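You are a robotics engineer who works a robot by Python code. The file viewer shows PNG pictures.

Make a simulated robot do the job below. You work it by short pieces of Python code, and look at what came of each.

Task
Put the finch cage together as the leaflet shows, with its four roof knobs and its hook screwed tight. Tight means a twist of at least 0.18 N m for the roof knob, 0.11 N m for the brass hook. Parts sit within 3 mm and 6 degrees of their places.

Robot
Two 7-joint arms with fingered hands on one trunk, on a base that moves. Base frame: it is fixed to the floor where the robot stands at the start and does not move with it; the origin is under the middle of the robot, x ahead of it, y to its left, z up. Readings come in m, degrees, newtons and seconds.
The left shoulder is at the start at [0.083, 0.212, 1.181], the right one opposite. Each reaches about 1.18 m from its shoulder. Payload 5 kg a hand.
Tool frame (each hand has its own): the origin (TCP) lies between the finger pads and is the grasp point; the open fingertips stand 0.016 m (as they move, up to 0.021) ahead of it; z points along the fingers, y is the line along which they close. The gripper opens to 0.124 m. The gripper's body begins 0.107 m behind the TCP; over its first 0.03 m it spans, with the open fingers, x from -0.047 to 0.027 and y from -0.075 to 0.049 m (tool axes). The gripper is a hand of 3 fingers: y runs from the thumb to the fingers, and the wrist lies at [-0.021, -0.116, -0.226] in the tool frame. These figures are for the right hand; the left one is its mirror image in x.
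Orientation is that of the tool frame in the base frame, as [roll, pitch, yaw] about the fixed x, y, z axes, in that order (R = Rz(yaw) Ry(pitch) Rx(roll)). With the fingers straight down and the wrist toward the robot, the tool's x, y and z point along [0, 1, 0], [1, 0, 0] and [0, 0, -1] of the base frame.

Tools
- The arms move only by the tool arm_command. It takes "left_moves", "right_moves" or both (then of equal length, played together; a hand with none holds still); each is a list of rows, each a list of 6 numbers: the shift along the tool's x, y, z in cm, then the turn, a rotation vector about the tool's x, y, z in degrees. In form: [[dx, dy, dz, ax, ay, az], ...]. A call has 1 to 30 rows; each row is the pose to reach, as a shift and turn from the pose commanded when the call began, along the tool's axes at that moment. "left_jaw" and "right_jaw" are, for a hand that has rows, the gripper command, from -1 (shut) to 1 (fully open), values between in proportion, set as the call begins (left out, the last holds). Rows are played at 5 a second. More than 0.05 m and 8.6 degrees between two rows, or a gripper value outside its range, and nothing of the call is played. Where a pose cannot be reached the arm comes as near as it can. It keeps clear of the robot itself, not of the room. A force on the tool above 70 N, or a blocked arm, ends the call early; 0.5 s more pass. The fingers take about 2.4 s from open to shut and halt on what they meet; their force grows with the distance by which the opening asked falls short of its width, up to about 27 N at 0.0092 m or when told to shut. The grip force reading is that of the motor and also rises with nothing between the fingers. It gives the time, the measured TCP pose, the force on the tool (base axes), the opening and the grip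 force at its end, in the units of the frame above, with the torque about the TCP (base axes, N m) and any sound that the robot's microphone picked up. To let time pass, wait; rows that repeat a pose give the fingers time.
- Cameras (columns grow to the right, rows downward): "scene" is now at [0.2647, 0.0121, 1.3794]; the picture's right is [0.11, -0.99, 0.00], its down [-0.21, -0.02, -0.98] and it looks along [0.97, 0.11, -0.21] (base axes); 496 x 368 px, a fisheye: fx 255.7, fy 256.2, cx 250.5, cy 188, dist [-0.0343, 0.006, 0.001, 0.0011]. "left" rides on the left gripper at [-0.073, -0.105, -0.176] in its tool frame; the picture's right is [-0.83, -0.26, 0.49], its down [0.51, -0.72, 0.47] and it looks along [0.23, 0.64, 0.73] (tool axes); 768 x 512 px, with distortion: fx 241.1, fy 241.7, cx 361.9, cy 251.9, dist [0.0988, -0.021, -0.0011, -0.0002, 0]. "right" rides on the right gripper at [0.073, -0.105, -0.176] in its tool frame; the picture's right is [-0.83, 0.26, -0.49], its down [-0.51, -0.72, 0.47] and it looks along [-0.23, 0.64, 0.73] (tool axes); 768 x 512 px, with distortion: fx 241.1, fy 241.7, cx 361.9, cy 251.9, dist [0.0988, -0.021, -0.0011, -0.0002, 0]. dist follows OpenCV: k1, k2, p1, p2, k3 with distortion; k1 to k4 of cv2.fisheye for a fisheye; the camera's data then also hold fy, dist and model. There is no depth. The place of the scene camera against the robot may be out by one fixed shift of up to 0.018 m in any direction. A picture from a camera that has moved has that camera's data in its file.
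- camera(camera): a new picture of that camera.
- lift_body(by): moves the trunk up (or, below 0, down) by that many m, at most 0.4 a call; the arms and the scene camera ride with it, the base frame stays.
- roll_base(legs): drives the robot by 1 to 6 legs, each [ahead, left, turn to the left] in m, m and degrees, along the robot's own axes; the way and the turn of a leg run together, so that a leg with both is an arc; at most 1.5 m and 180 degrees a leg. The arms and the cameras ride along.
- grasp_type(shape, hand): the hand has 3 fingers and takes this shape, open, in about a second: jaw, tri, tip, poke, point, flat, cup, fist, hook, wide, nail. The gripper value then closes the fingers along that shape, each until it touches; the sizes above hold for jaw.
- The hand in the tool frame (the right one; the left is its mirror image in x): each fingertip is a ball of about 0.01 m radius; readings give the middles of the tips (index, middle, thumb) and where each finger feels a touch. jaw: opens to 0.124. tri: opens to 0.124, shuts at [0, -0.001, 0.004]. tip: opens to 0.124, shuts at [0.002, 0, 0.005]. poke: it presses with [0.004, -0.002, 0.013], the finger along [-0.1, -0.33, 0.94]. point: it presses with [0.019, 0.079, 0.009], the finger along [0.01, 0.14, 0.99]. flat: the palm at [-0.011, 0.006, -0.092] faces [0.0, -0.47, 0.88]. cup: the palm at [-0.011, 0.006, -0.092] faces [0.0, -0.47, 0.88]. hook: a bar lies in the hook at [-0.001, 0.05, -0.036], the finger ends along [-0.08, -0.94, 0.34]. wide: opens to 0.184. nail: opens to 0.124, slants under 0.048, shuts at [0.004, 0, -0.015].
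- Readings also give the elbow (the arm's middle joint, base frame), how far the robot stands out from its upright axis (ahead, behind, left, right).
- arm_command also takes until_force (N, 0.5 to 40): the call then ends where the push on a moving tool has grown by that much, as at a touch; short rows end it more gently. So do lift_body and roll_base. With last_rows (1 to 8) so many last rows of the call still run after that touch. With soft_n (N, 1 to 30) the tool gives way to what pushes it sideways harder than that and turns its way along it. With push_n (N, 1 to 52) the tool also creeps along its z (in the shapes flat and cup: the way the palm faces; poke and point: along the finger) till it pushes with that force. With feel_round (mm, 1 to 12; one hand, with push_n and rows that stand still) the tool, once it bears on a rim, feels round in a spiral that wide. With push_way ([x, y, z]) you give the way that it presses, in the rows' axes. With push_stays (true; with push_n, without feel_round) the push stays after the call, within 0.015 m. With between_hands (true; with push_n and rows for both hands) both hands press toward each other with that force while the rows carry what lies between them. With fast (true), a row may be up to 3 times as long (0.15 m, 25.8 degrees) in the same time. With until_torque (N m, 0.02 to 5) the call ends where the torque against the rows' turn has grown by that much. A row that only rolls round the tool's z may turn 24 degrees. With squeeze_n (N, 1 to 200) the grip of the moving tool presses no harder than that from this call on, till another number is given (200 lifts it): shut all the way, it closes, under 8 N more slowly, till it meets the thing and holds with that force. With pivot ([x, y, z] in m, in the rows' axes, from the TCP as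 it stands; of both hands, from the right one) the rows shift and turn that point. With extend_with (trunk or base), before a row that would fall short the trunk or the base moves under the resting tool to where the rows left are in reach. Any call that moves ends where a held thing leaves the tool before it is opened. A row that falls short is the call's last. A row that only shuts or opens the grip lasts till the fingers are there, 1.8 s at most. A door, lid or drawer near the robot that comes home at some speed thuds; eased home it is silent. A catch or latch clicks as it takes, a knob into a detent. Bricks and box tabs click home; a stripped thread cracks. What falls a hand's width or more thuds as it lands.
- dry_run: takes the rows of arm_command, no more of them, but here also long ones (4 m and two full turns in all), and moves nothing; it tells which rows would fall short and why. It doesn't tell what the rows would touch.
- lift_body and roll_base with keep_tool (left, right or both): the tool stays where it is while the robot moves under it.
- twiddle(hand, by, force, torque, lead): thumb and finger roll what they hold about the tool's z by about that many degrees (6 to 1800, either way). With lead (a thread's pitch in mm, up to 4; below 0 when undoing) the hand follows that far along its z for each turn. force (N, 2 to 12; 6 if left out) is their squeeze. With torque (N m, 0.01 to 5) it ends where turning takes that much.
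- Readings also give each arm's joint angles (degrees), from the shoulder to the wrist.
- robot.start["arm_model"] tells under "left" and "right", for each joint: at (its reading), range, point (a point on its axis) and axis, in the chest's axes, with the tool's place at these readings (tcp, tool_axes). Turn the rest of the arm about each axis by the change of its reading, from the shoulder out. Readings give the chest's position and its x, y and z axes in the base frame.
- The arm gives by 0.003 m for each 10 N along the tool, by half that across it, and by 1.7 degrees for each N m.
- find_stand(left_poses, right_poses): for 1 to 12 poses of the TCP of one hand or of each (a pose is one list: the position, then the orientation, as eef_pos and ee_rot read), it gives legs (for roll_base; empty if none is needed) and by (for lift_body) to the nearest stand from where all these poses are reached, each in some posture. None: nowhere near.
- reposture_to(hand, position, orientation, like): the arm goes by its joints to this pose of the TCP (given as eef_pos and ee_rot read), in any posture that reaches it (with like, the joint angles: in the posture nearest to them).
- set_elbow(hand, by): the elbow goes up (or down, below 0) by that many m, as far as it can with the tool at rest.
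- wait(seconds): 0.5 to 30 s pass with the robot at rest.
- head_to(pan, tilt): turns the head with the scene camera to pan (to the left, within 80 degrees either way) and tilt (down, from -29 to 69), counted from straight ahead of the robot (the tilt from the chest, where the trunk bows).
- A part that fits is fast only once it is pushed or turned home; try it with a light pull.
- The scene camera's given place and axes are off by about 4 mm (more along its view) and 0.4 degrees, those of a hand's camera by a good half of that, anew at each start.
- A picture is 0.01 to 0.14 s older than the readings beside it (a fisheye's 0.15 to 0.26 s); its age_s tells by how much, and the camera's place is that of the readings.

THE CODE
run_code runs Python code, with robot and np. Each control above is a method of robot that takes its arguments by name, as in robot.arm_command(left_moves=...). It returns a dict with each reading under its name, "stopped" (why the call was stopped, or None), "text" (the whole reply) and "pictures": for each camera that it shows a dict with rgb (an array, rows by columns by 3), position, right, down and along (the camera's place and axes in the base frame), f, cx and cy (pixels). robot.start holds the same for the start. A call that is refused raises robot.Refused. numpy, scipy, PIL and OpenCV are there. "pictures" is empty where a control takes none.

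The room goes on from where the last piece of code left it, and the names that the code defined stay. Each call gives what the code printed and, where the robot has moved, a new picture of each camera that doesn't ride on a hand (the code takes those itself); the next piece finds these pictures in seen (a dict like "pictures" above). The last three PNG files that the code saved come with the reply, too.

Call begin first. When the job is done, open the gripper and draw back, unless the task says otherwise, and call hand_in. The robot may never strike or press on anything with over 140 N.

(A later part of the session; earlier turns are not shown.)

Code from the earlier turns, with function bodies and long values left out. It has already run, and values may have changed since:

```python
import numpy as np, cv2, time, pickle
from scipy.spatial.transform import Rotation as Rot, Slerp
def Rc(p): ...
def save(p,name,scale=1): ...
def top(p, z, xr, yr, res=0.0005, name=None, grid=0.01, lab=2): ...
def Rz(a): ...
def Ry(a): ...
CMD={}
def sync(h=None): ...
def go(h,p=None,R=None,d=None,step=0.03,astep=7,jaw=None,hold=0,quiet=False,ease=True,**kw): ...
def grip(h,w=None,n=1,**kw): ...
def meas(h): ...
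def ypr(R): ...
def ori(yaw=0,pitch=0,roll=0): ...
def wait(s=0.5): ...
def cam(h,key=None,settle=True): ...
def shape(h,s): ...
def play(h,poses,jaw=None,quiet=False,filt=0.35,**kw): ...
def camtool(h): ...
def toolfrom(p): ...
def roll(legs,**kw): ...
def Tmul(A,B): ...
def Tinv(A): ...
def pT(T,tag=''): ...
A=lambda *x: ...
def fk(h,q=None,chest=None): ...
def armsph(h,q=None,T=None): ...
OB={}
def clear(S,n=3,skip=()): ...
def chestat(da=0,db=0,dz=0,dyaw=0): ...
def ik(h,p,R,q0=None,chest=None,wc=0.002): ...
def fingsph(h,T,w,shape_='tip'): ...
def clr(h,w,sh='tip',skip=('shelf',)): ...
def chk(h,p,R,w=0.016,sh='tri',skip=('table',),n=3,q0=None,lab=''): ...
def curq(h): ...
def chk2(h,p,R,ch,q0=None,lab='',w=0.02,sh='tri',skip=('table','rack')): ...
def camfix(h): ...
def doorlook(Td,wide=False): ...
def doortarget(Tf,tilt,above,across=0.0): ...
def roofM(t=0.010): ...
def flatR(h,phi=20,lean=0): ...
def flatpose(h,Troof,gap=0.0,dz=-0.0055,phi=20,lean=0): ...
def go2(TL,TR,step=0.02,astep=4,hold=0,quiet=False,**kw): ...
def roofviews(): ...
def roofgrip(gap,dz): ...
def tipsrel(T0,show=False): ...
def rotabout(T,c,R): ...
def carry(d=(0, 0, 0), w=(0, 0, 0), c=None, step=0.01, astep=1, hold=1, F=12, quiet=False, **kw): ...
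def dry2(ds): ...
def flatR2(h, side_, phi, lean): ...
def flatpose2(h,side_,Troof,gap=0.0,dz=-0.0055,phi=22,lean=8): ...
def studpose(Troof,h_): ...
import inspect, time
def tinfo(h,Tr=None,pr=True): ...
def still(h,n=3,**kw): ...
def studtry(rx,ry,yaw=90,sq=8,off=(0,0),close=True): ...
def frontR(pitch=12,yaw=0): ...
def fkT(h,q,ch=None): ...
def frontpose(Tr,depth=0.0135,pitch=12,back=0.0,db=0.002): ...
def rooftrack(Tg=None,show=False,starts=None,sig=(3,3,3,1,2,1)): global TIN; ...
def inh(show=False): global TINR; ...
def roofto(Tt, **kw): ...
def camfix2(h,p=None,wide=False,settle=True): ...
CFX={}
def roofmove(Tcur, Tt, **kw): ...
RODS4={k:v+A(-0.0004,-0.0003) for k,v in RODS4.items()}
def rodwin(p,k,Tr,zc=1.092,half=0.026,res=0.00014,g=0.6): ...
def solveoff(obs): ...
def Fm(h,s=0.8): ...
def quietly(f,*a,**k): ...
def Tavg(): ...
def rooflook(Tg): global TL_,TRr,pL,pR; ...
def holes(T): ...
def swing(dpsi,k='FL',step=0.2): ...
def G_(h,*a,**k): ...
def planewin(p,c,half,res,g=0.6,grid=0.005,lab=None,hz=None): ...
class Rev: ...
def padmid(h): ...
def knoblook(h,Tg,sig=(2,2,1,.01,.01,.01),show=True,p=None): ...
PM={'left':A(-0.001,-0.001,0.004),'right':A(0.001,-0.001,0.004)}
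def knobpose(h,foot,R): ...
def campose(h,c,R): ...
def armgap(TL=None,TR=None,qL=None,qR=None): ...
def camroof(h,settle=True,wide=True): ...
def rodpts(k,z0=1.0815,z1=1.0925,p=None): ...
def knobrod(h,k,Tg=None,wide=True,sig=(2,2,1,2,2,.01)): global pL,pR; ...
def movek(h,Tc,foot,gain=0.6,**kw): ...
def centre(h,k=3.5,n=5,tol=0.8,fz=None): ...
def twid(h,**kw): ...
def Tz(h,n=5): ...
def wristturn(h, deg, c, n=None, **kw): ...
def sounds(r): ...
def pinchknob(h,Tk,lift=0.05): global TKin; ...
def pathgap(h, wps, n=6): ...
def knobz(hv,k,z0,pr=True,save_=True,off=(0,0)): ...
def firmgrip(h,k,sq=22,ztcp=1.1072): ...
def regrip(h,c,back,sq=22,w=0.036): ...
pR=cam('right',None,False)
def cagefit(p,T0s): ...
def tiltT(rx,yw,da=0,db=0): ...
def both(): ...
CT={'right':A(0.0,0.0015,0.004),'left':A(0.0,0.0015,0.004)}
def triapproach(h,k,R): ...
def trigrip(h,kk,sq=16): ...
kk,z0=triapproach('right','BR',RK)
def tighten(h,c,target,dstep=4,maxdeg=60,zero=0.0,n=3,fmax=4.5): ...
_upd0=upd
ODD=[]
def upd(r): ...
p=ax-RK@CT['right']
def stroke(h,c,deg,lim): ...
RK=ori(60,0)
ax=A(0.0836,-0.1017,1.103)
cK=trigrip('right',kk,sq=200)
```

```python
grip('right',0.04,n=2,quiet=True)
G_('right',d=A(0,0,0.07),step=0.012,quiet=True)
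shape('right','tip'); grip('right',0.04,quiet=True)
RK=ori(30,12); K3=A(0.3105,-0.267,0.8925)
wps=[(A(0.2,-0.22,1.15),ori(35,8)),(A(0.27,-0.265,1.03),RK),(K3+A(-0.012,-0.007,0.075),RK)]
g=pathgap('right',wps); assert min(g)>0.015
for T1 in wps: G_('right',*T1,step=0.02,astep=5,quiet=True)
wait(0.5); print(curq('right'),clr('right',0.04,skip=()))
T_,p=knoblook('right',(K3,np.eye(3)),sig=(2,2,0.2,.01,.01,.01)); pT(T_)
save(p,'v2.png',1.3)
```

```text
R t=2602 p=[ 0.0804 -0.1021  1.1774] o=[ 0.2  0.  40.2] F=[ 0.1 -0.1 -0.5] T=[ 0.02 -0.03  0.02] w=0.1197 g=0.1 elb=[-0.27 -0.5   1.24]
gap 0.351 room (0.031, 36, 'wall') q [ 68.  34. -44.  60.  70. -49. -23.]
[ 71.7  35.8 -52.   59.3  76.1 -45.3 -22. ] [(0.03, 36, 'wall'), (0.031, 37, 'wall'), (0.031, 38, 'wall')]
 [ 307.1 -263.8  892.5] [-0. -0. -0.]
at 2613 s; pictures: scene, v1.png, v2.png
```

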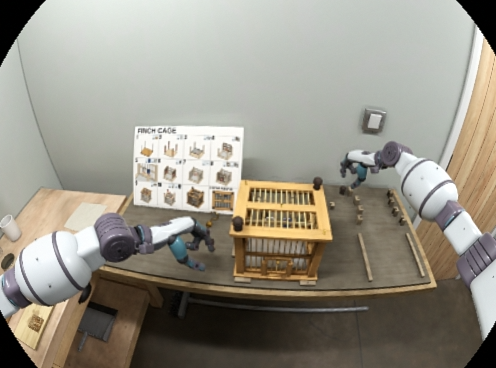

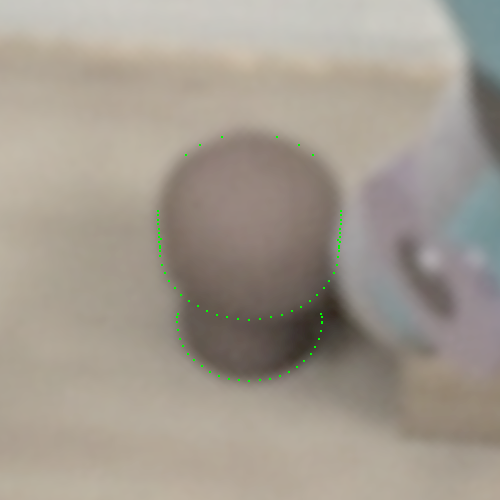

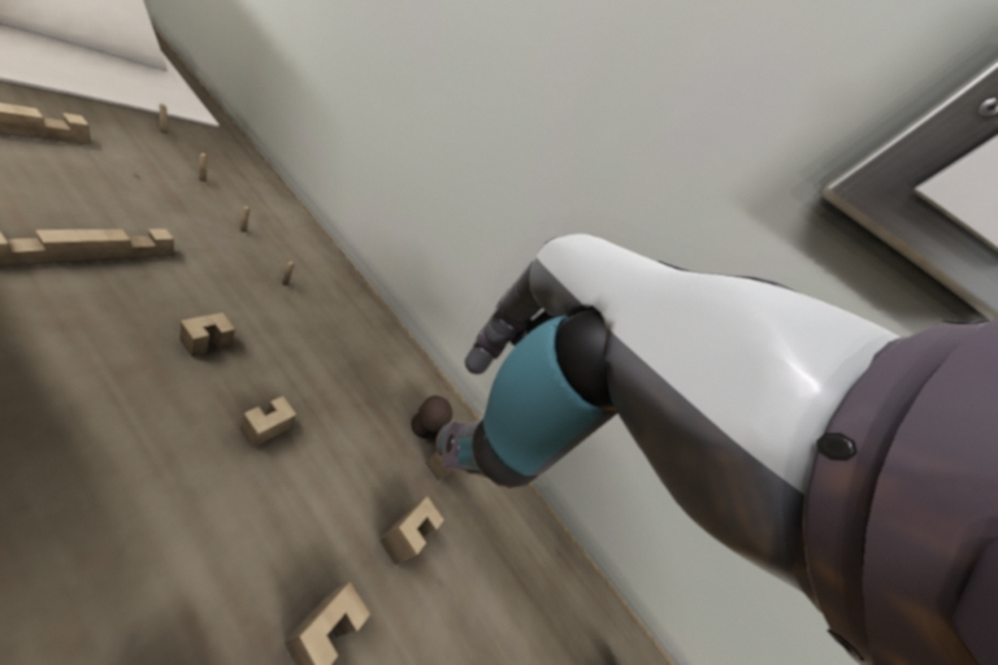

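```python
K3=T_[0].copy()
im=top(p,0.907,(0.25,0.38),(-0.34,-0.22),res=0.0002); im.save('v1.png')
for yaw,pit in ((15,4),(10,5),(20,4)):
    chk('right',K3+A(0,0,0.027),ori(yaw,pit),0.038,'tip',skip=('table','blocks'),q0=curq('right'),lab='k3 %d %d'%(yaw,pit))
```

```text
k3 15 4 right [ 73.  31. -55.  56.  57. -48.   3.] err 0.0000 marg 54 arm [(0.025, 7, 'wall'), (0.035, 6, 'wall')] fing [(0.012, 13, 'wall'), (0.014, 14, 'wall')]
k3 10 5 right [ 72.  32. -56.  58.  51. -48.  12.] err 0.0000 marg 55 arm [(0.029, 7, 'wall'), (0.036, 6, 'wall')] fing [(0.011, 13, 'wall'), (0.013, 14, 'wall')]
k3 20 4 right [ 73.  30. -54.  54.  62. -49.  -6.] err 0.0000 marg 52 arm [(0.023, 7, 'wall'), (0.036, 6, 'wall')] fing [(0.013, 13, 'wall'), (0.015, 14, 'wall')]
at 2615 s; pictures: scene, v1.png
```

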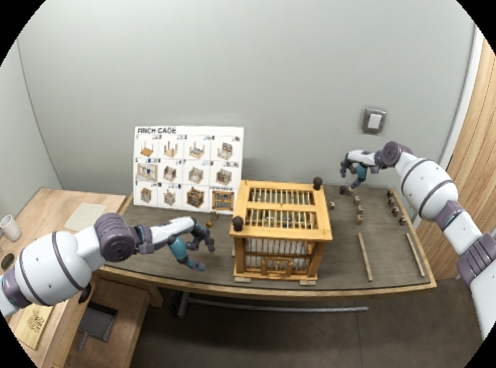

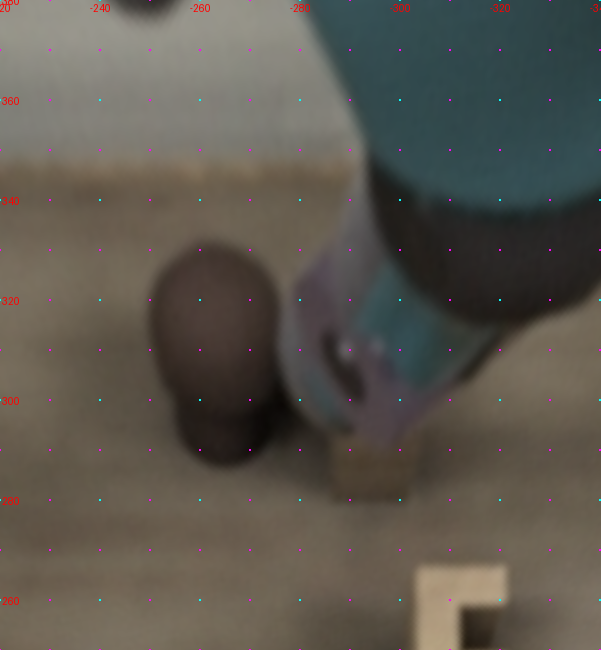

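```python
RK=ori(18,4); grip('right',0.037,quiet=True)
pg=K3+A(0,0,0.0228)-RK@PM['right']
G_('right',pg+A(-0.002,0,0.04),RK,step=0.008,astep=3,until_force=3,quiet=True)
G_('right',pg,RK,step=0.004,hold=1,until_force=3)
T_,p=knoblook('right',(K3,np.eye(3)),sig=(2,2,0.2,.01,.01,.01)); pT(T_)
tinfo('right',T_);
```

```text
R t=2620 p=[ 0.3081 -0.2648  0.9195] o=[-0.2 -4.2 18.1] F=[0.3 0.5 0. ] T=[ 0.01 -0.03  0.04] w=0.035 g=0.1 elb=[-0.24 -0.42  1.17]
 [ 308.8 -264.8  892.5] [-0. -0.  0.]
   idx c [25.8  9.6 22.9]
   thb c [-28.1  -9.2  21.4]
   F [0.19, 0.19, -0.25] w 0.035 gf 0.1 t 2621.3
at 2621 s; pictures: scene, v1.png
```

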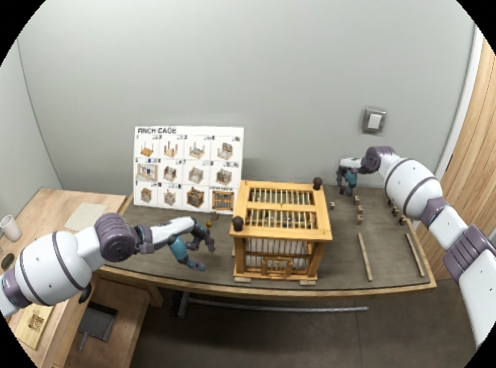

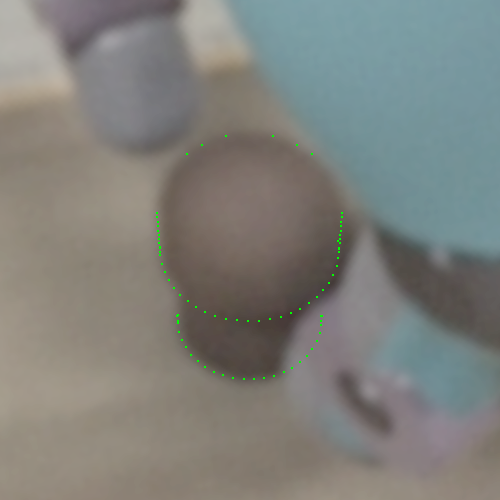

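```python
pinchknob('right',T_,lift=0.04)
G_('right',A(0.2,-0.25,1.12),ori(28,4),step=0.012,astep=3,quiet=True)
G_('right',A(0.0,-0.2,1.16),ori(40,4),step=0.012,astep=3,quiet=True)
RK=ori(45,3)
G_('right',knobpose('right',A(*RODS4['FR'],1.104),RK),RK,step=0.01,astep=3,hold=1); print(curq('right'))
R=ori(-65,42); Pv=campose('left',(-0.10,0.125,1.205),R)
wps=[(A(-0.07,0.2,1.08),ori(-30,25)),(A(-0.04,0.18,1.19),ori(-45,30)),(A(0.04,0.05,1.18),ori(-62,40)),(Pv,R)]
g=pathgap('left',wps)
```

```text
idx c [17.6  8.3 23.4] touch-c [-6.8 -3.3  1.3] |7.7|
   thb c [-21.3  -6.3  22.4] touch-c [ 7.2  3.2 -0.1] |7.9|
   F [-0.13, 0.13, -0.19] w 0.0235 gf 8.7 t 2624.1
in hand [ 1.3 -2.6 27. ]
[ 0.03  0.3  -0.18]
R t=2628 p=[ 0.3085 -0.2646  0.9592] o=[-0.3 -4.2 18.1] F=[ 0.1  0.5 -0.7] T=[ 0.02 -0.03 -0.02] w=0.0235 g=9.1 elb=[-0.24 -0.43  1.18] |right_touch: [[0.0011, 0.012, 0.0031], None, [0.0002, -0.0138, 0.0045]]
R t=2640 p=[-0.0832 -0.1001  1.1321] o=[ 0.2 -3.1 45.3] F=[ 0.3  0.7 -0.1] T=[ 0.03 -0.   -0.04] w=0.0235 g=8.6 elb=[-0.36 -0.58  1.22] |right_touch: [[0.0016, 0.0119, 0.004], None, [0.0012, -0.0144, 0.0046]]
[ 71.7  56.  -54.3 128.4  68.3 -69.8  21.2]
gap 0.082 room (0.031, 31, 'roof') q [ 50.  30. -32. 107.  81. -46. -28.]
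at 2641 s; pictures: scene
```

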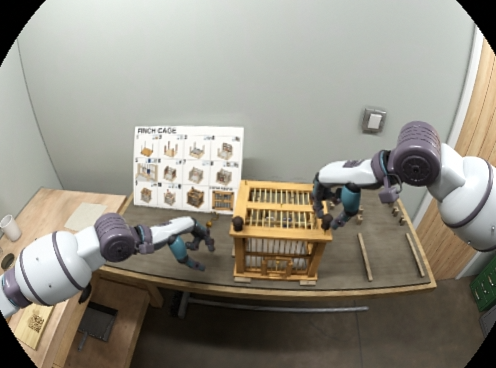

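```python
for T1 in wps: G_('left',*T1,step=0.02,astep=5,quiet=True)
wait(0.5); print(curq('left'))
CFX.pop('rleft',None); CFX.pop('rright',None)
T_=knobrod('right','FR')
```

```text
[ 58.6  38.5 -45.8 107.1  87.4 -34.5 -25.7]
Traceback (most recent call last):
  File "code368", line 5, in <module>
    T_=knobrod('right','FR')
  File "code315", line 17, in knobrod
    Tg=Tg if Tg is not None else Tmul(toolfrom(ph),TKin)
                                      ~~~~~~~~^^^^
ValueError: too many values to unpack (expected 2)
at 2651 s; pictures: scene
```

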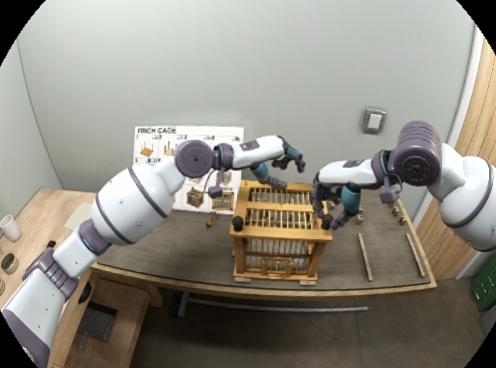

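```python
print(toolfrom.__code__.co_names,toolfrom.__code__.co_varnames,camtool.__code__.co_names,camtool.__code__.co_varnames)
CTRI=dict(CT)
users=[n for n,v in globals().items() if inspect.isfunction(v) and 'CT' in v.__code__.co_names]; print(users)
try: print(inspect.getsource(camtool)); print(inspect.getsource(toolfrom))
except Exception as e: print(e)
import dis; dis.dis(toolfrom)
```

```text
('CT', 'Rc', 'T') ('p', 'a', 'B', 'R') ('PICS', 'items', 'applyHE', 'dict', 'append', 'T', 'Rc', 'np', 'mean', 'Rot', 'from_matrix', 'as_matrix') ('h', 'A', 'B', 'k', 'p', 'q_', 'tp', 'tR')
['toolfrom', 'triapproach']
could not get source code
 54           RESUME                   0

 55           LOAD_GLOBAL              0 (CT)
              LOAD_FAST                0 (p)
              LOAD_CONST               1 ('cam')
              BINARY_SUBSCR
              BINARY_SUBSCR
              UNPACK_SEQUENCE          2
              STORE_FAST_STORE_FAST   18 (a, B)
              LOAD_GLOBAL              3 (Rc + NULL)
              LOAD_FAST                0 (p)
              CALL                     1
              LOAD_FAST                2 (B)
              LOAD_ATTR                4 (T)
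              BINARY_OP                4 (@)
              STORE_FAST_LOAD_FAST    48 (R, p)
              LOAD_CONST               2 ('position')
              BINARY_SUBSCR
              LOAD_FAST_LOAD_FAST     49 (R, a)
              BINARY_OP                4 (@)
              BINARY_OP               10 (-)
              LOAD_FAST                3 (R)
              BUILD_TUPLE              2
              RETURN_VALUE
at 2651 s; pictures: none, as the robot has not moved
```

```python
try:
    CT={h:camtool(h) for h in ('left','right')}; print('camtool ok',CT['left'][0],CT['right'][0])
except Exception as e:
    print('camtool failed',repr(e)); CT={}
for h in ('left','right'):
    p=cam(h); Tm=meas(h); a_=Tm[1].T@(p['position']-Tm[0]); B_=Tm[1].T@Rc(p); print(h,a_)
    if h not in CT: CT[h]=(a_,B_)
    else: print(np.degrees(Rot.from_matrix(B_.T@CT[h][1]).magnitude()))
def triapproach(h,k,R):
    grip(h,0.036,quiet=True)
    kk=A(*RODS4[k],1.0804)
    G_(h,kk+A(0,0,0.065)-R@CTRI[h],R,step=0.01,astep=6,hold=1,quiet=True)
    T_,p=knoblook(h,(kk,np.eye(3)),sig=(2,2,0.2,.01,.01,.01),show=False); pT(T_,'knob seen')
    kk2=0.5*(kk+T_[0]); kk2[2]=kk[2]
    G_(h,kk2+A(0,0,0.0228)-R@CTRI[h],R,step=0.004,hold=1,until_force=3,quiet=True)
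    F0,T0_=Tz(h,6); print('free',np.round(F0,2),np.round(T0_,3))
    return kk2,T0_[2]
CFX.pop('rleft',None); CFX.pop('rright',None)
T_=knobrod('right','FR')
```

```text
camtool ok [-0.0717 -0.1035 -0.1726] [ 0.0711 -0.1024 -0.175 ]
left [-0.071  -0.1041 -0.1716]
0.1690882791638721
right [ 0.0709 -0.1026 -0.1745]
0.1504891201563785
sc 9.7 6.6 foot-rod [1.69 0.18 9.48] tilt [-0.5  1.2] pred [ 1.4  0.7 11.3]
at 2652 s; pictures: scene, v1.png
```

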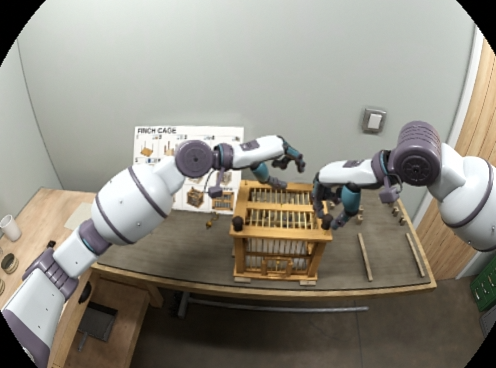

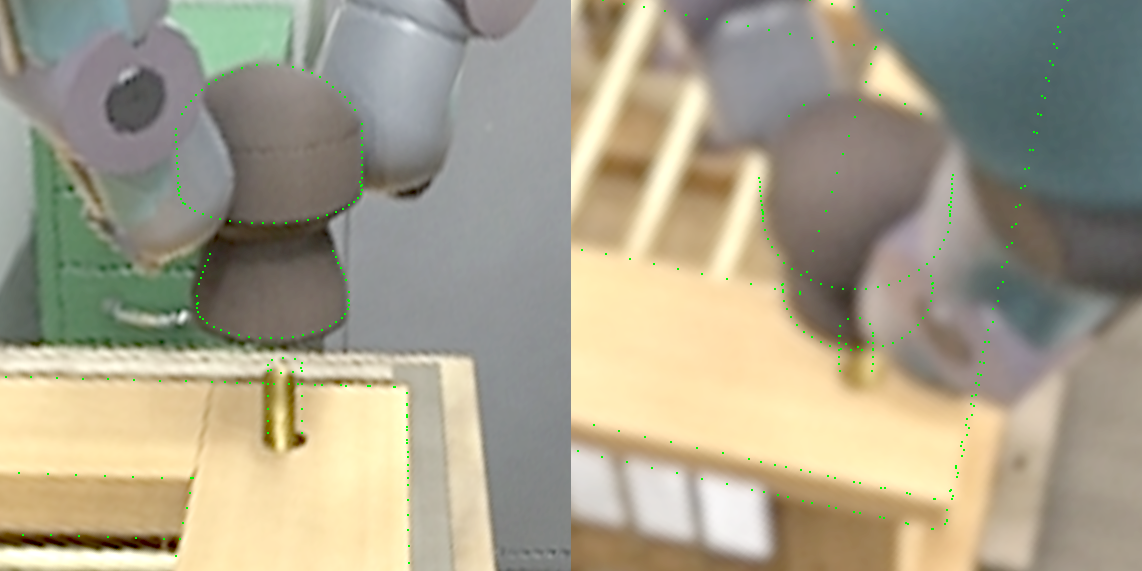

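```python
TKin=Tmul(Tinv(toolfrom(pR)),T_)
go('right',d=A(-0.0014,-0.0003,-0.007),step=0.0015,hold=2,filt=0)
T_=knobrod('right','FR',wide=False,sig=(2,2,1,.7,.7,.01))
```

```text
R t=2654 p=[-0.0837 -0.1015  1.1248] o=[ 0.4 -2.9 45.2] F=[ 0.5 -0.6  0.3] T=[-0.02  0.   -0.01] w=0.024 g=9.0 elb=[-0.37 -0.58  1.23] |right_mean force: [0.01, -0.24, 0.07] |right_touch: [[0.0023, 0.0117, 0.004], None, [0.0023, -0.0137, 0.0036]]
sc 9.3 6.6 foot-rod [ 0.75 -0.73  2.36] tilt [-0.1  1.2] pred [ 0.6 -0.6  3.3]
at 2655 s; pictures: scene, v1.png
```

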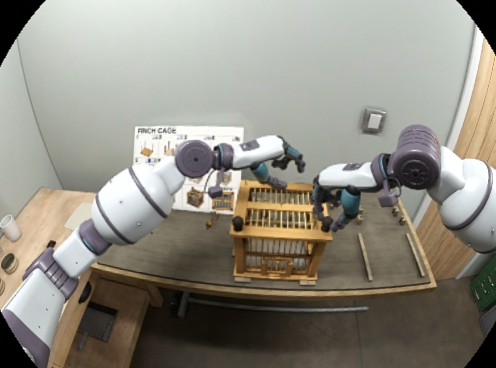

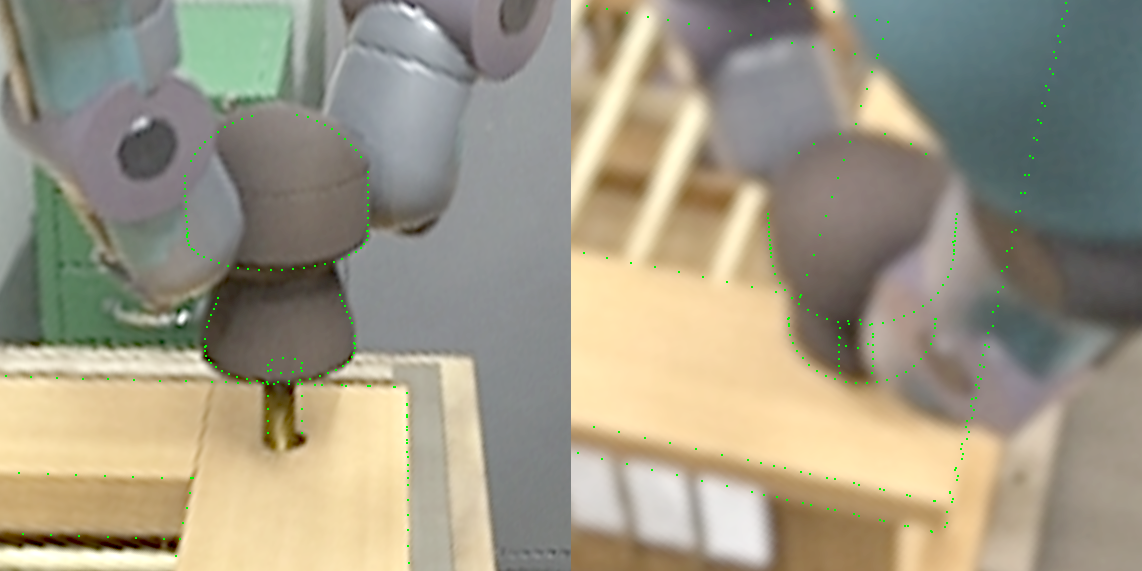

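```python
def lowerknob(h,hv,k,total,off):
    z0=meas(h)[0][2]
    for i in range(4):
        rem=total-(z0-meas(h)[0][2])
        if rem<0.0005: break
        r=go(h,d=A(0,0,-rem),step=0.0007,ease=False,filt=0,until_force=3,quiet=True) if False else play(h,[(CMD[h][0]+A(0,0,-rem*(j+1)/int(np.ceil(rem/0.0007))),CMD[h][1]) for j in range(int(np.ceil(rem/0.0007)))],filt=0,until_force=3,quiet=True)
        sync(h); centre(h,tol=1.2,n=3); F,_,_=Fm(h,0.5)
        print('down %.1f'%((z0-meas(h)[0][2])*1000),np.round(F,1))
        if F[2]>1.5: break
    return knobz(hv,k,1.0852,off=off)
z=lowerknob('right','left','FR',0.0105,(0.0005,0))
```

```text
R t=2659 p=[-0.0855 -0.1019  1.1141] o=[ 0.1 -2.9 45.3] F=[-0.7  0.1 -0.6] T=[ 0.01 -0.01 -0.02] w=0.022 g=9.8 elb=[-0.37 -0.58  1.22] STOP:stopped in row 16 (right hand): the force on the tool changed by as much as was asked; the commanded pose now lies on the row's line, as far along as the tool got |right_touch: [[0.0025, 0.0122, 0.0038], None, [0.0008, -0.0142, 0.0034]] |stopped in row 16 (right hand): the force on the tool changed by as much as was asked; the commanded pose now lies on the row's line, as far along as the tool got
  F [-0.26  0.79 -0.43] Tq [-0.03 -0.04  0.03] [ -85.5 -102.  1114.3]
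down 10.8 [-0.1  0.8  0.4]
knob foot over roof 4.19 mm [ 0.5 -0. ] sc 5.1
at 2661 s; pictures: scene, v1.png
```

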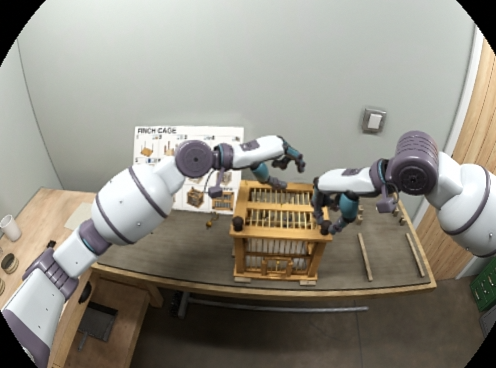

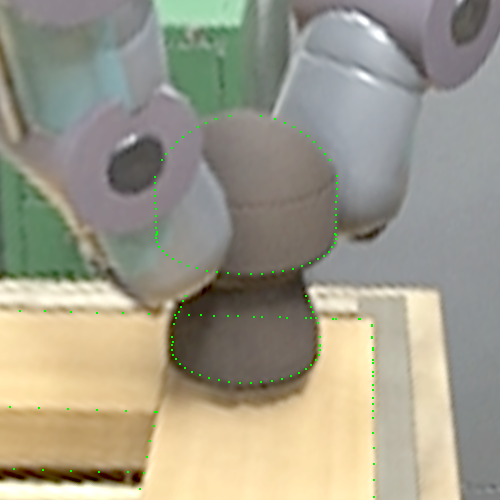

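```python
def uprightpinch(h,R,zt):
    o,r=tinfo(h,pr=False); ce=0.5*(o[0][1]+o[2][1]); ce=ce+(CMD[h][0]-meas(h)[0])
    grip(h,0.034,n=2,quiet=True)
    p=ce-R@PM[h]; p[2]=zt
    G_(h,p,R,step=0.001,astep=1,hold=1,filt=0,quiet=True)
    grip(h,None,n=3,squeeze_n=6,quiet=True); centre(h,tol=1.0,n=4)
    r=still(h,4,push_n=2); centre(h,tol=1.2,n=3); tinfo(h)
uprightpinch('right',ori(45,0),1.1125)
z=knobz('left','FR',1.0846,off=(0.0005,0),save_=False)
r=twid('right',by=1080,force=6,torque=0.08,lead=1.0)
z=knobz('left','FR',1.0815,off=(0.0007,0))
```

```text
F [0.69 1.2  0.35] Tq [ 0.02 -0.03 -0.04] [ -84.4 -100.5 1113.2]
  F [ 0.65  0.78 -0.08] Tq [ 0.01 -0.03 -0.02] [ -84.4 -100.5 1113.2]
  F [-0.32  0.13  0.02] Tq [-0.01  0.02  0.  ] [ -84.3 -100.3 1113.1]
  F [ 0.43 -0.59  2.46] Tq [0.02 0.02 0.03] [ -84.4 -100.4 1112.9]
   idx c [ -72.7  -86.9 1108.3] touch-c [-5.4 -4.2 -0.7] |6.9|
   thb c [-101.4 -117.2 1110.7] touch-c [ 5.8  7.5 -0.7] |9.5|
   F [0.14, -0.35, 2.63] w 0.0222 gf 6.1 t 2671.2
knob foot over roof 4.25 mm [0.5 0. ] sc 4.7
TW the twist at the wrist rose to the torque asked for | fingers rolled: 1062.0 / strokes: 26 / stopped: the twist at the wrist rose to the torque asked for
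R t=2733 p=[-0.0843 -0.1011  1.1075] o=[-0.6 -0.2 44.8] F=[ 0.1 -0.4  0.6] T=[0.02 0.01 0.04] w=0.0425 g=0.0 elb=[-0.36 -0.57  1.22] STOP:the twist at the wrist rose to the torque asked for |fingers rolled: 1062.0 |strokes: 26
knob foot over roof 0.06 mm [0.7 0. ] sc 6.8
at 2734 s; pictures: scene, v1.png
```

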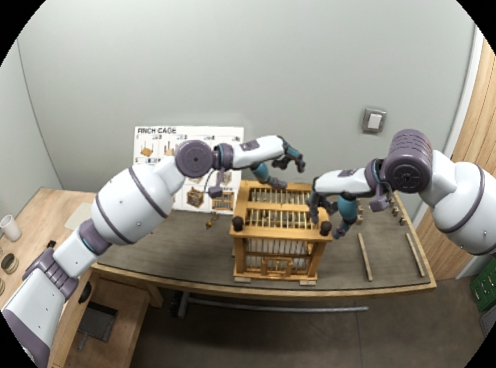

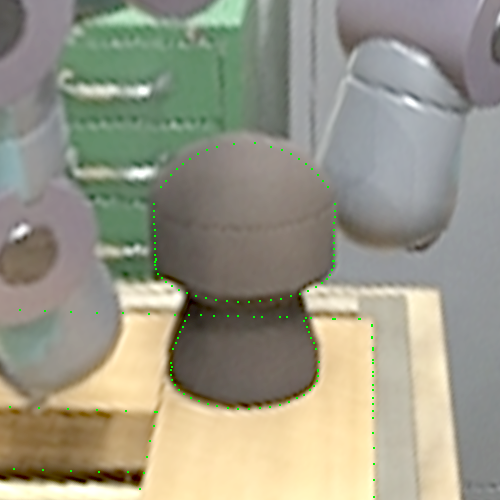

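```python
def tritighten(h,k,yaw,target=0.245,span=36,rounds=4,first=True):
    R=ori(yaw,0)
    if first: kk,z0=triapproach(h,k,R)
    else: kk=A(*RODS4[k],1.0804)
    for j in range(rounds):
        cK=quietly(trigrip,h,kk,sq=200); F,_,r=Fm(h,0.5); print('grip',np.round(F,1),np.round(np.array(r[h+'_fingertips'])[:,:2]*1000,1).tolist())
        tot=0; t=0
        while tot<span:
            d=9 if t<0.19 else 6
            t,F=stroke(h,cK,d,0.28); tot+=d
            if t>target or np.linalg.norm(F)>4: break
        axis=cK.copy()
        grip(h,0.036,n=2,quiet=True)
        if t>target: print('TIGHT',k,round(t,3)); return t
        p=axis-R@CTRI[h]; p[2]=CMD[h][0][2]
        G_(h,p,R,step=0.002,astep=6,hold=1,filt=0,quiet=True)
    return t
G_('right',d=A(0,0,0.045),step=0.01,quiet=True)
shape('right','tri'); grip('right',0.036,quiet=True)
q=ik('right',A(-0.085,-0.1,1.11),ori(65,0),curq('right')); print(armgap(TR=(A(-0.085,-0.1,1.11),ori(65,0)),qR=q[0]))
t=tritighten('right','FR',65,rounds=2)
```

```text
R t=2736 p=[-0.0842 -0.1001  1.1515] o=[-0.4 -0.2 44.5] F=[-0.1 -0.1  0.8] T=[ 0.01 -0.03  0.  ] w=0.1158 g=0.1 elb=[-0.34 -0.57  1.23]
0.07725200872169445
knob seen [ -84.5 -101.2 1080.4] [-0. -0.  0.]
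free [ 0.08 -0.   -0.05] [ 0.008 -0.013 -0.005]
grip [-0.6  0.   0.2] [[13.2, 16.4], [-13.0, 16.7], [0.9, -19.1]]
Tz 0.11 [0.09, 0.11, 0.09, 0.11] mean 0.102 F [-2.1 -0.6  0.1] yaw 56.1 [[13.3, 15.1], [-13.2, 16.4], [-1.6, -19.4]] 
Tz 0.14 [0.13, 0.12, 0.13, 0.13] mean 0.130 F [-1.  -2.4 -0.2] yaw 47.2 [[12.5, 14.6], [-13.2, 16.4], [-0.2, -18.9]] 
Tz 0.14 [0.14, 0.2, 0.14, 0.15] mean 0.154 F [-2.3 -1.7 -0. ] yaw 38.3 [[12.5, 14.6], [-12.3, 16.4], [-0.2, -18.9]] 
Tz 0.13 [0.15, 0.19, 0.17, 0.17] mean 0.162 F [-0.3  0.1 -1.3] yaw 29.4 [[13.1, 16.3], [-12.3, 16.4], [1.6, -18.9]] 
grip [-1.4 -0.9  0.2] [[12.0, 15.9], [-12.9, 16.5], [-0.3, -19.5]]
Tz 0.14 [0.12, 0.15, 0.17, 0.1] mean 0.136 F [-3.  -0.3  0.5] yaw 56.4 [[11.5, 14.5], [-13.3, 15.7], [-2.5, -19.5]] 
Tz 0.22 [0.19, 0.22, 0.17, 0.2] mean 0.200 F [-0.4 -0.1 -0.3] yaw 47.3 [[11.5, 14.8], [-13.3, 15.7], [0.0, -19.0]] 
Tz 0.19 [0.21, 0.23, 0.19, 0.22] mean 0.208 F [-0.9 -0.3 -0.2] yaw 41.4 [[11.5, 14.8], [-13.3, 15.7], [0.0, -19.0]] 
Tz 0.23 [0.21, 0.21, 0.2, 0.23] mean 0.216 F [-2.3 -0.5 -0.5] yaw 35.5 [[11.5, 14.8], [-13.3, 15.7], [0.0, -19.0]] 
Tz 0.24 [0.23, 0.2, 0.23, 0.24] mean 0.228 F [-1.  -0.8 -0. ] yaw 29.4 [[11.5, 14.8], [-13.3, 15.7], [0.0, -19.0]]
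at 2797 s; pictures: scene
```

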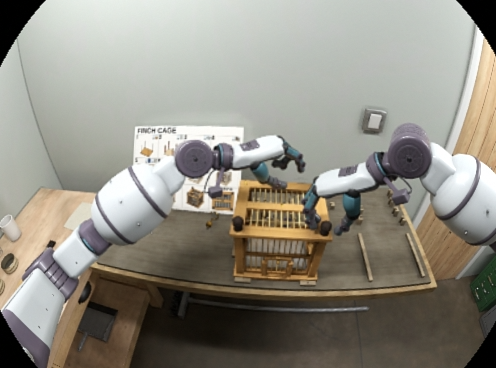

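```python
t=tritighten('right','FR',65,rounds=1,first=False)
```

```text
grip [ 0.5 -1.   0.3] [[12.1, 16.6], [-13.5, 15.2], [-0.2, -20.6]]
Tz 0.11 [0.12, 0.16, 0.18, 0.22] mean 0.158 F [-1.3 -0.3  0.4] yaw 56.4 [[11.2, 17.2], [-13.0, 14.2], [-0.8, -17.9]] 
Tz 0.24 [0.27, 0.29, 0.28, 0.25] mean 0.266 F [-0.1 -1.1  0.3] yaw 47.7 [[12.6, 17.2], [-13.0, 14.2], [-0.5, -18.8]] 
TIGHT FR 0.266
at 2810 s; pictures: scene
```

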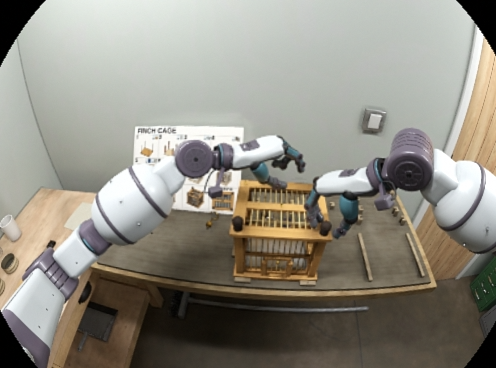

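```python
G_('right',d=A(0,0,0.07),step=0.012,quiet=True)
OB['kFR']=((-0.099,-0.113,1.08),(-0.072,-0.086,1.117))
R=ori(10,40); Pv=campose('left',(-0.17,0.13,1.22),R); print(Pv)
wps=[(A(0.04,0.06,1.19),ori(-55,40)),(A(0.02,0.2,1.19),ori(-15,38)),(Pv,R)]
g=pathgap('left',wps); assert min(g)>0.025
for T1 in wps: G_('left',*T1,step=0.02,astep=6,quiet=True)
print(curq('left'))
shape('right','tip'); grip('right',0.038,quiet=True)
K1=A(0.142,0.0415,0.8925)
for yaw,rl in ((90,20),(90,28),(105,18),(105,25),(120,12),(120,20)):
    R=ori(yaw,0)@Ry(rl)
    chk('right',K1+A(0,0,0.0228)-R@PM['right'],R,0.038,'tip',skip=('table','k1'),q0=A(75,30,-70,60,120,-80,-60),lab='k1 %d %d'%(yaw,rl))
```

```text
[0.0079 0.2355 1.1527]
gap 0.081 room (0.038, 32, 'roof') q [ 31.  32. -20. 136. -10. -78.  42.]
[ 34.9  38.6 -26.1 136.2  -8.9 -80.4  49.7]
R t=2820 p=[-0.085  -0.1019  1.1788] o=[ 0.2  0.  47.1] F=[-0.4 -0.2 -0.6] T=[-0.02  0.03  0.01] w=0.1241 g=0.2 elb=[-0.34 -0.57  1.25]
k1 90 20 right [ 82.   6. -70.  32. 106. -84. -65.] err 0.0002 marg 29 arm [(-0.037, 14, 'kBR'), (-0.031, 15, 'kBR')] fing [(0.022, 13, 'leaf1'), (0.025, 14, 'leaf0')]
k1 90 28 right [ 86.  -3. -76.   9. 114. -91. -72.] err 0.0814 marg 7 arm [(-0.036, 15, 'kBR'), (-0.031, 14, 'kBR')] fing [(0.02, 13, 'leaf1'), (0.024, 14, 'leaf1')]
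k1 105 18 right [ 87.  -5. -71.  10. 105. -94. -87.] err 0.0244 marg 8 arm [(-0.024, 15, 'kBR'), (-0.021, 14, 'kBR')] fing [(0.021, 21, 'leaf2'), (0.022, 20, 'leaf2')]
k1 105 25 right [ 88.  -5. -86.   9. 120. -95. -84.] err 0.1968 marg 7 arm [(-0.022, 15, 'kBR'), (-0.02, 14, 'kBR')] fing [(0.015, 20, 'leaf3'), (0.016, 20, 'leaf2')]
k1 120 12 right [  87.   -6.  -75.   10.  104.  -97. -101.] err 0.0297 marg 8 arm [(-0.014, 15, 'kBR'), (-0.01, 14, 'kBR')] fing [(0.012, 13, 'postBL'), (0.013, 14, 'postBL')]
k1 120 20 right [ 88.  -7. -83.   9. 111. -98. -98.] err 0.2215 marg 7 arm [(-0.01, 15, 'kBR'), (-0.006, 14, 'kBR')] fing [(0.016, 14, 'postBL'), (0.016, 15, 'postBL')]
at 2823 s; pictures: scene
```

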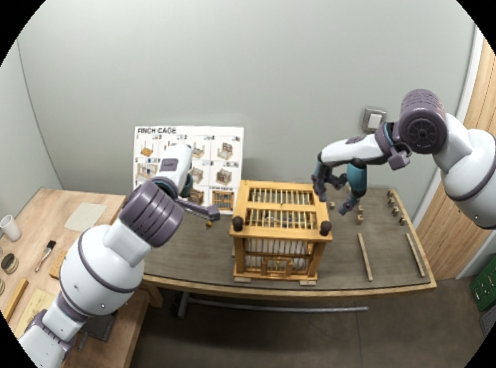

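```python
import itertools
def bestik(h,T_,ch,seeds,w=0.038,skip=('table','k1')):
    out=[]
    for q0 in seeds:
        q=ik(h,*T_,A(*q0),ch)
        if q[1]>0.002: continue
        # spheres with the chest moved: shift the hand/arm through fk's chest argument
        S=armsph2(h,q[0],T_,ch); c=clear(S,1,skip=skip)[0]
        out.append((c[0],q[2],np.round(q[0]),c))
    return out
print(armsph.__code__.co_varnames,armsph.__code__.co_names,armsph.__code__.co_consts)
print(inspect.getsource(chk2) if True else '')
```

```text
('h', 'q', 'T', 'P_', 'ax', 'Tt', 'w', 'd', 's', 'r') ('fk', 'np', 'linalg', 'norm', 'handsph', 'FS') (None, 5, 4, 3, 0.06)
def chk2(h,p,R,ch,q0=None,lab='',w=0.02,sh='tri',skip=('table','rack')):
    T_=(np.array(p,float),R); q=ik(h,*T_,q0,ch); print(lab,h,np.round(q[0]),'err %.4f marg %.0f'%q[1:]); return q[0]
at 2823 s; pictures: none, as the robot has not moved
```

```python
_fk0=fk
def armsph2(h,q,T_,ch):
    global fk
    fk=lambda h_,q_=None,chest=None: _fk0(h_,q_,ch)
    try: return armsph(h,q,T_)
    finally: fk=_fk0
t0=time.time(); res=[]
for da,db in ((0.16,0),(0.16,-0.15),(0.16,-0.3),(0.08,-0.3)):
    ch=chestat(da,db,0,0)
    for yaw,rl in ((75,15),(90,12),(90,20),(105,15)):
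        R=ori(yaw,0)@Ry(rl); T_=(K1+A(0,0,0.0228)-R@PM['right'],R)
        o=bestik('right',T_,ch,[(75,30,-70,60,120,-80,-60),(100,30,-110,70,130,-50,-60)])
        if o:
            b=max(o,key=lambda x:x[0]); print(da,db,yaw,rl,b[3],'marg %.0f'%b[1],b[2],'fing',clear(fingsph('right',T_,0.038,'tip'),1,skip=('table','k1')))
print(time.time()-t0)
```

```text
0.16 0 75 15 (0.003, 8, 'kBR') marg 52 [ 69.  32. -69.  90.  90. -63. -24.] fing [(0.022, 13, 'leaf1')]
0.16 0 90 12 (-0.001, 8, 'kBR') marg 47 [ 73.  30. -72.  86.  96. -68. -40.] fing [(0.024, 13, 'leaf1')]
0.16 0 90 20 (0.015, 14, 'kBR') marg 46 [ 77.  28. -78.  80. 107. -69. -42.] fing [(0.022, 13, 'leaf1')]
0.16 0 105 15 (0.009, 14, 'kBR') marg 39 [ 78.  25. -79.  77. 107. -76. -55.] fing [(0.023, 21, 'leaf2')]
0.16 -0.15 75 15 (0.003, 8, 'kBR') marg 41 [ 72.  18. -73.  83.  84. -60. -16.] fing [(0.022, 13, 'leaf1')]
0.16 -0.15 90 12 (-0.001, 8, 'kBR') marg 38 [ 75.  15. -75.  78.  92. -65. -33.] fing [(0.024, 13, 'leaf1')]
0.16 -0.15 90 20 (0.023, 8, 'kBR') marg 35 [ 75.  12. -74.  71.  99. -70. -35.] fing [(0.022, 13, 'leaf1')]
0.16 -0.15 105 15 (0.018, 14, 'kBR') marg 33 [ 78.  10. -78.  67. 103. -74. -51.] fing [(0.023, 21, 'leaf2')]
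0.16 -0.3 75 15 (0.003, 8, 'kBR') marg 25 [ 77.   2. -80.  68.  86. -55. -13.] fing [(0.022, 13, 'leaf1')]
0.16 -0.3 90 12 (-0.001, 8, 'kBR') marg 21 [ 79.  -2. -80.  61.  94. -61. -33.] fing [(0.024, 13, 'leaf1')]
0.16 -0.3 90 20 (0.023, 8, 'kBR') marg 18 [ 79.  -5. -79.  53. 101. -66. -36.] fing [(0.022, 13, 'leaf1')]
0.16 -0.3 105 15 (0.019, 14, 'kBR') marg 14 [ 81.  -9. -81.  47. 104. -72. -53.] fing [(0.023, 21, 'leaf2')]
0.08 -0.3 75 15 (0.003, 8, 'kBR') marg 18 [ 81.  -5. -79.  48.  95. -57. -28.] fing [(0.022, 13, 'leaf1')]
0.08 -0.3 90 12 (-0.001, 8, 'kBR') marg 12 [ 82. -11. -79.  37. 102. -65. -49.] fing [(0.024, 13, 'leaf1')]
4.390496730804443
at 2823 s; pictures: none, as the robot has not moved
```

```python
G_('left',A(-0.03,0.42,1.21),ori(-15,18),step=0.02,astep=5,quiet=True); print(curq('left'))
roll([[0.16,-0.12,0]])
R1=ori(90,0)@Ry(22); pg=K1+A(0,0,0.0228)-R1@PM['right']
wps=[(A(0.15,-0.08,1.17),ori(75,0)@Ry(10)),(pg+A(0.025,0,0.2),R1),(pg+A(0.012,0,0.06),R1)]
g=pathgap('right',wps); print(curq('right'))
```

```text
[ 24.4  75.5   2.2 123.4  67.1 -57.5  21.3]
base [0.3171, -0.1917, 7.3]
L t=2829 p=[0.129  0.3018 1.2106] o=[ -0.  -17.9 -14.8] F=[-0.   0.4 -0.1] T=[-0.02  0.03  0.03] w=0.0406 g=0.2 elb=[-0.4   0.57  1.25]
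R t=2829 p=[ 0.0757 -0.2217  1.1778] o=[ 0.2  0.  47.1] F=[ 0.2 -0.   0.1] T=[ 0.02 -0.02  0.02] w=0.0346 g=0.0 elb=[-0.18 -0.69  1.25]
gap 0.184 room (0.031, 37, 'leaf2') q [ 79.  15. -73.  73. 104. -74. -34.]
[ 78.4  54.5 -54.2 126.6  75.5 -75.6  19.6]
at 2830 s; pictures: scene
```

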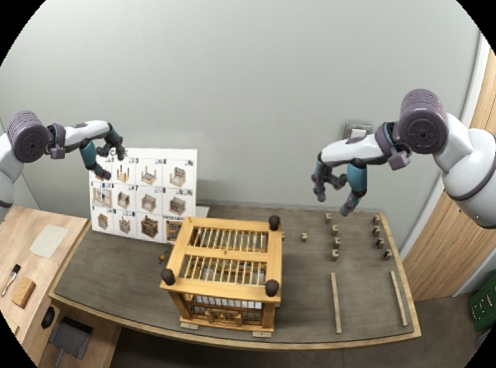

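```python
G_('right',*wps[0],step=0.02,astep=5,quiet=True)
G_('right',*wps[1],step=0.015,astep=4,quiet=True); print(curq('right'),clr('right',0.038,skip=('k1',)))
p=camroof('right') if False else cam('right')
G_('right',pg+A(0.018,0,0.12),R1,step=0.012,quiet=True,until_force=4); print(curq('right'),clr('right',0.038,skip=('k1',)))
G_('right',*wps[2],step=0.01,hold=1,until_force=4); print(curq('right'),clr('right',0.038,skip=('k1',)))
T_,p=knoblook('right',(K1,np.eye(3)),sig=(2,2,0.2,.01,.01,.01)); pT(T_); save(p,'v2.png',1.3)
```

```text
[ 82.9  13.1 -60.9  74.6 100.7 -85.7 -25.5] [(0.047, 0, 'wall'), (0.06, 42, 'roof'), (0.061, 32, 'roof')]
[ 77.5  13.5 -62.9  74.2  98.  -82.2 -29.3] [(0.043, 43, 'leaf6'), (0.044, 45, 'leaf5'), (0.044, 46, 'leaf4')]
R t=2844 p=[0.1554 0.0412 0.9788] o=[22.1  0.  90.5] F=[-0.2  0.4  0.1] T=[ 0.01 -0.02 -0.01] w=0.0346 g=0.1 elb=[-0.04 -0.4   1.14]
[ 74.4  13.6 -64.7  72.9  96.7 -79.6 -32.9] [(0.034, 37, 'leaf2'), (0.034, 43, 'leaf4'), (0.034, 44, 'leaf4')]
 [142.   41.  892.5] [ 0.  0. -0.]
at 2845 s; pictures: scene, v1.png, v2.png
```

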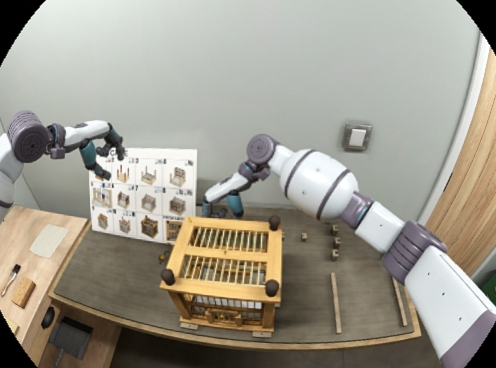

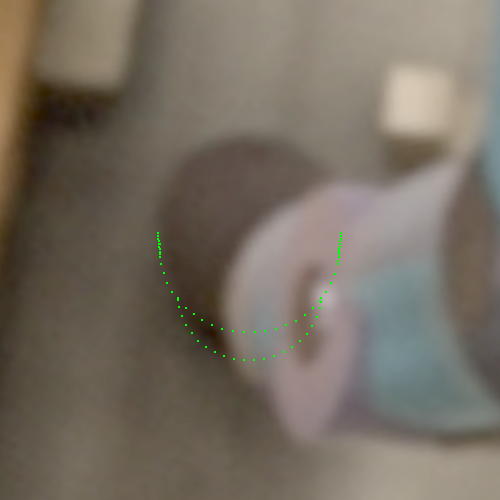

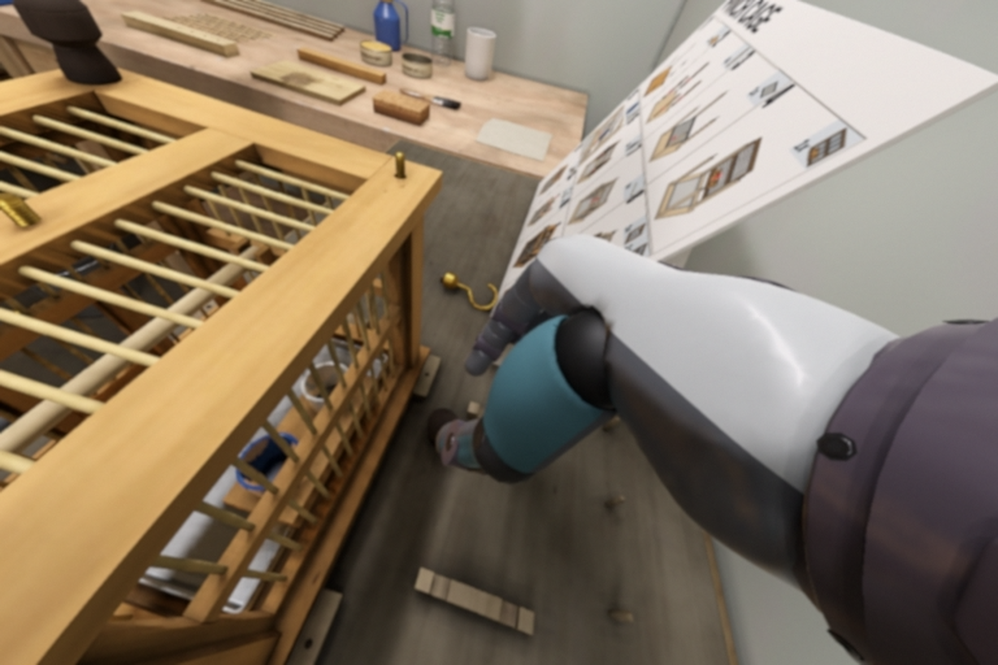

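```python
r=upd(robot.set_elbow(hand='right',by=0.08)); sync('right'); print(r['stopped'],curq('right'))
K1=T_[0].copy(); pg=K1+A(0,0,0.0228)-R1@PM['right']
G_('right',pg+A(0.004,0,0.022),R1,step=0.006,until_force=3,quiet=True); print(clr('right',0.038,skip=('k1','table')))
G_('right',pg,R1,step=0.003,hold=1,until_force=3); print(clr('right',0.038,skip=('k1','table')))
T_,p=knoblook('right',(K1,np.eye(3)),sig=(2,2,0.2,.01,.01,.01)); pT(T_)
tinfo('right',T_);
```

```text
None [ 85.5  16.6 -84.   72.8 113.2 -67.8 -36.2]
[(0.024, 36, 'leaf1'), (0.024, 37, 'leaf1'), (0.026, 36, 'leaf2')]
R t=2852 p=[0.1453 0.0426 0.9195] o=[22.1  0.1 89.8] F=[-0.5  0.1  0.2] T=[ 0.02 -0.01  0.01] w=0.0346 g=0.2 elb=[-0.02 -0.41  1.19]
[(0.02, 36, 'leaf1'), (0.025, 37, 'leaf0'), (0.025, 37, 'leaf1')]
 [142.   41.  892.5] [0. 0. 0.]
   idx c [ 0.4 30.3 23.1]
   thb c [  2.4 -27.5  23.7]
   F [-0.6, 0.14, -0.05] w 0.0346 gf 0.1 t 2852.6
at 2853 s; pictures: scene, v1.png
```

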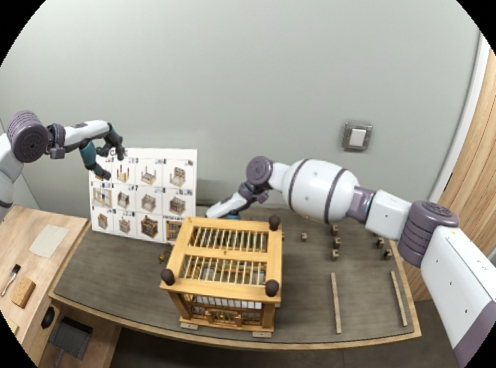

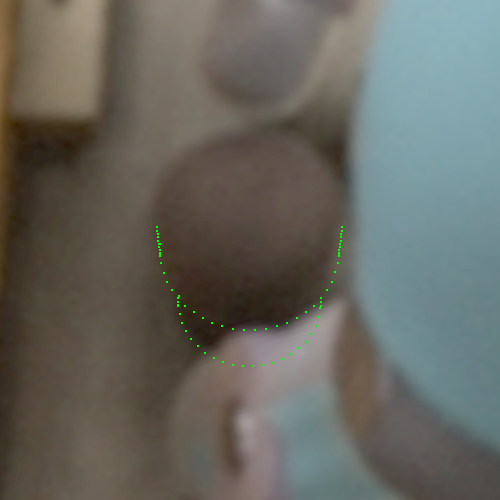

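```python
G_('right',d=A(-0.0012,-0.0008,-0.0003),step=0.001,filt=0,hold=1,quiet=True)
pinchknob('right',T_,lift=0.04)
G_('right',pg+A(0.012,-0.005,0.13),R1,step=0.01,quiet=True,until_force=4); print(clr('right',0.022,skip=('k1',)))
G_('right',pg+A(0.005,-0.005,0.235),R1,step=0.01,until_force=4); print(curq('right'),clr('right',0.022,skip=('k1',)))
OB.pop('k1',None)
for ch_ in ((0,0,0,0),(-0.08,0.06,0,0),(-0.12,0.1,0,0)):
    ch=chestat(*ch_); T1=(knobpose('right',A(*RODS4['BL'],1.1),R1),R1)
    print(ch_,'R',np.round(ik('right',*T1,curq('right'),ch)[0]),np.round(ik('right',A(0.085,0.1,1.11),ori(60,0),curq('right'),ch)[0]))
    for c,R in (((-0.13,0.13,1.21),ori(10,40)),((-0.11,0.16,1.21),ori(0,40))):
        s=ik('left',campose('left',c,R),R,A(35,38,-26,130,-9,-80,50),ch); print('   L',np.round(campose('left',c,R),3),np.round(s[0]),'%.4f %.0f'%s[1:])
```

```text
idx c [-3.1 21.2 20.2] touch-c [ 0.  -5.2  0.1] |5.2|
   thb c [ -1.4 -18.6  22.2] touch-c [ 1.6  7.9 -0.3] |8.1|
   F [0.22, 0.04, 0.43] w 0.017 gf 8.6 t 2855.7
Traceback (most recent call last):
  File "code382", line 3, in <module>
    pinchknob('right',T_,lift=0.04)
    ~~~~~~~~~^^^^^^^^^^^^^^^^^^^^^^
  File "code335", line 6, in pinchknob
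    assert o[0][1] is not None and o[2][1] is not None and 0.018<r[h+'_gripper_width']<0.026
           ^^^^^^^^^^^^^^^^^^^^^^^^^^^^^^^^^^^^^^^^^^^^^^^^^^^^^^^^^^^^^^^^^^^^^^^^^^^^^^^^^
AssertionError
at 2856 s; pictures: scene
```

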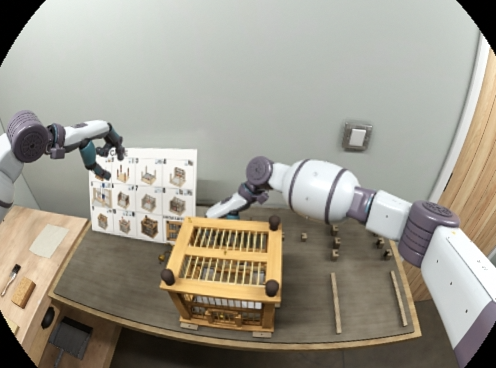

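```python
T2,p=knoblook('right',T_,sig=(2,2,0.2,.01,.01,.01)); pT(T2)
o,r=tinfo('right',T_); print(r['right_fingertips'],r['right_touch'])
```

```text
[142.   41.  892.5] [0. 0. 0.]
   idx c [-3.1 21.2 20.2] touch-c [-0.8 -6.2  1.4] |6.4|
   thb c [ -1.4 -18.6  22.2] touch-c [ 1.8  8.5 -0.5] |8.7|
   F [-0.22, -0.27, 0.19] w 0.017 gf 9.0 t 2856.7
[[0.0016, 0.0185, 0.0068], [-0.0132, -0.0033, -0.0701], [0.0006, -0.0213, 0.0043]] [[0.0028, 0.0123, 0.0058], None, [-0.0012, -0.0128, 0.0041]]
at 2857 s; pictures: scene, v1.png
```

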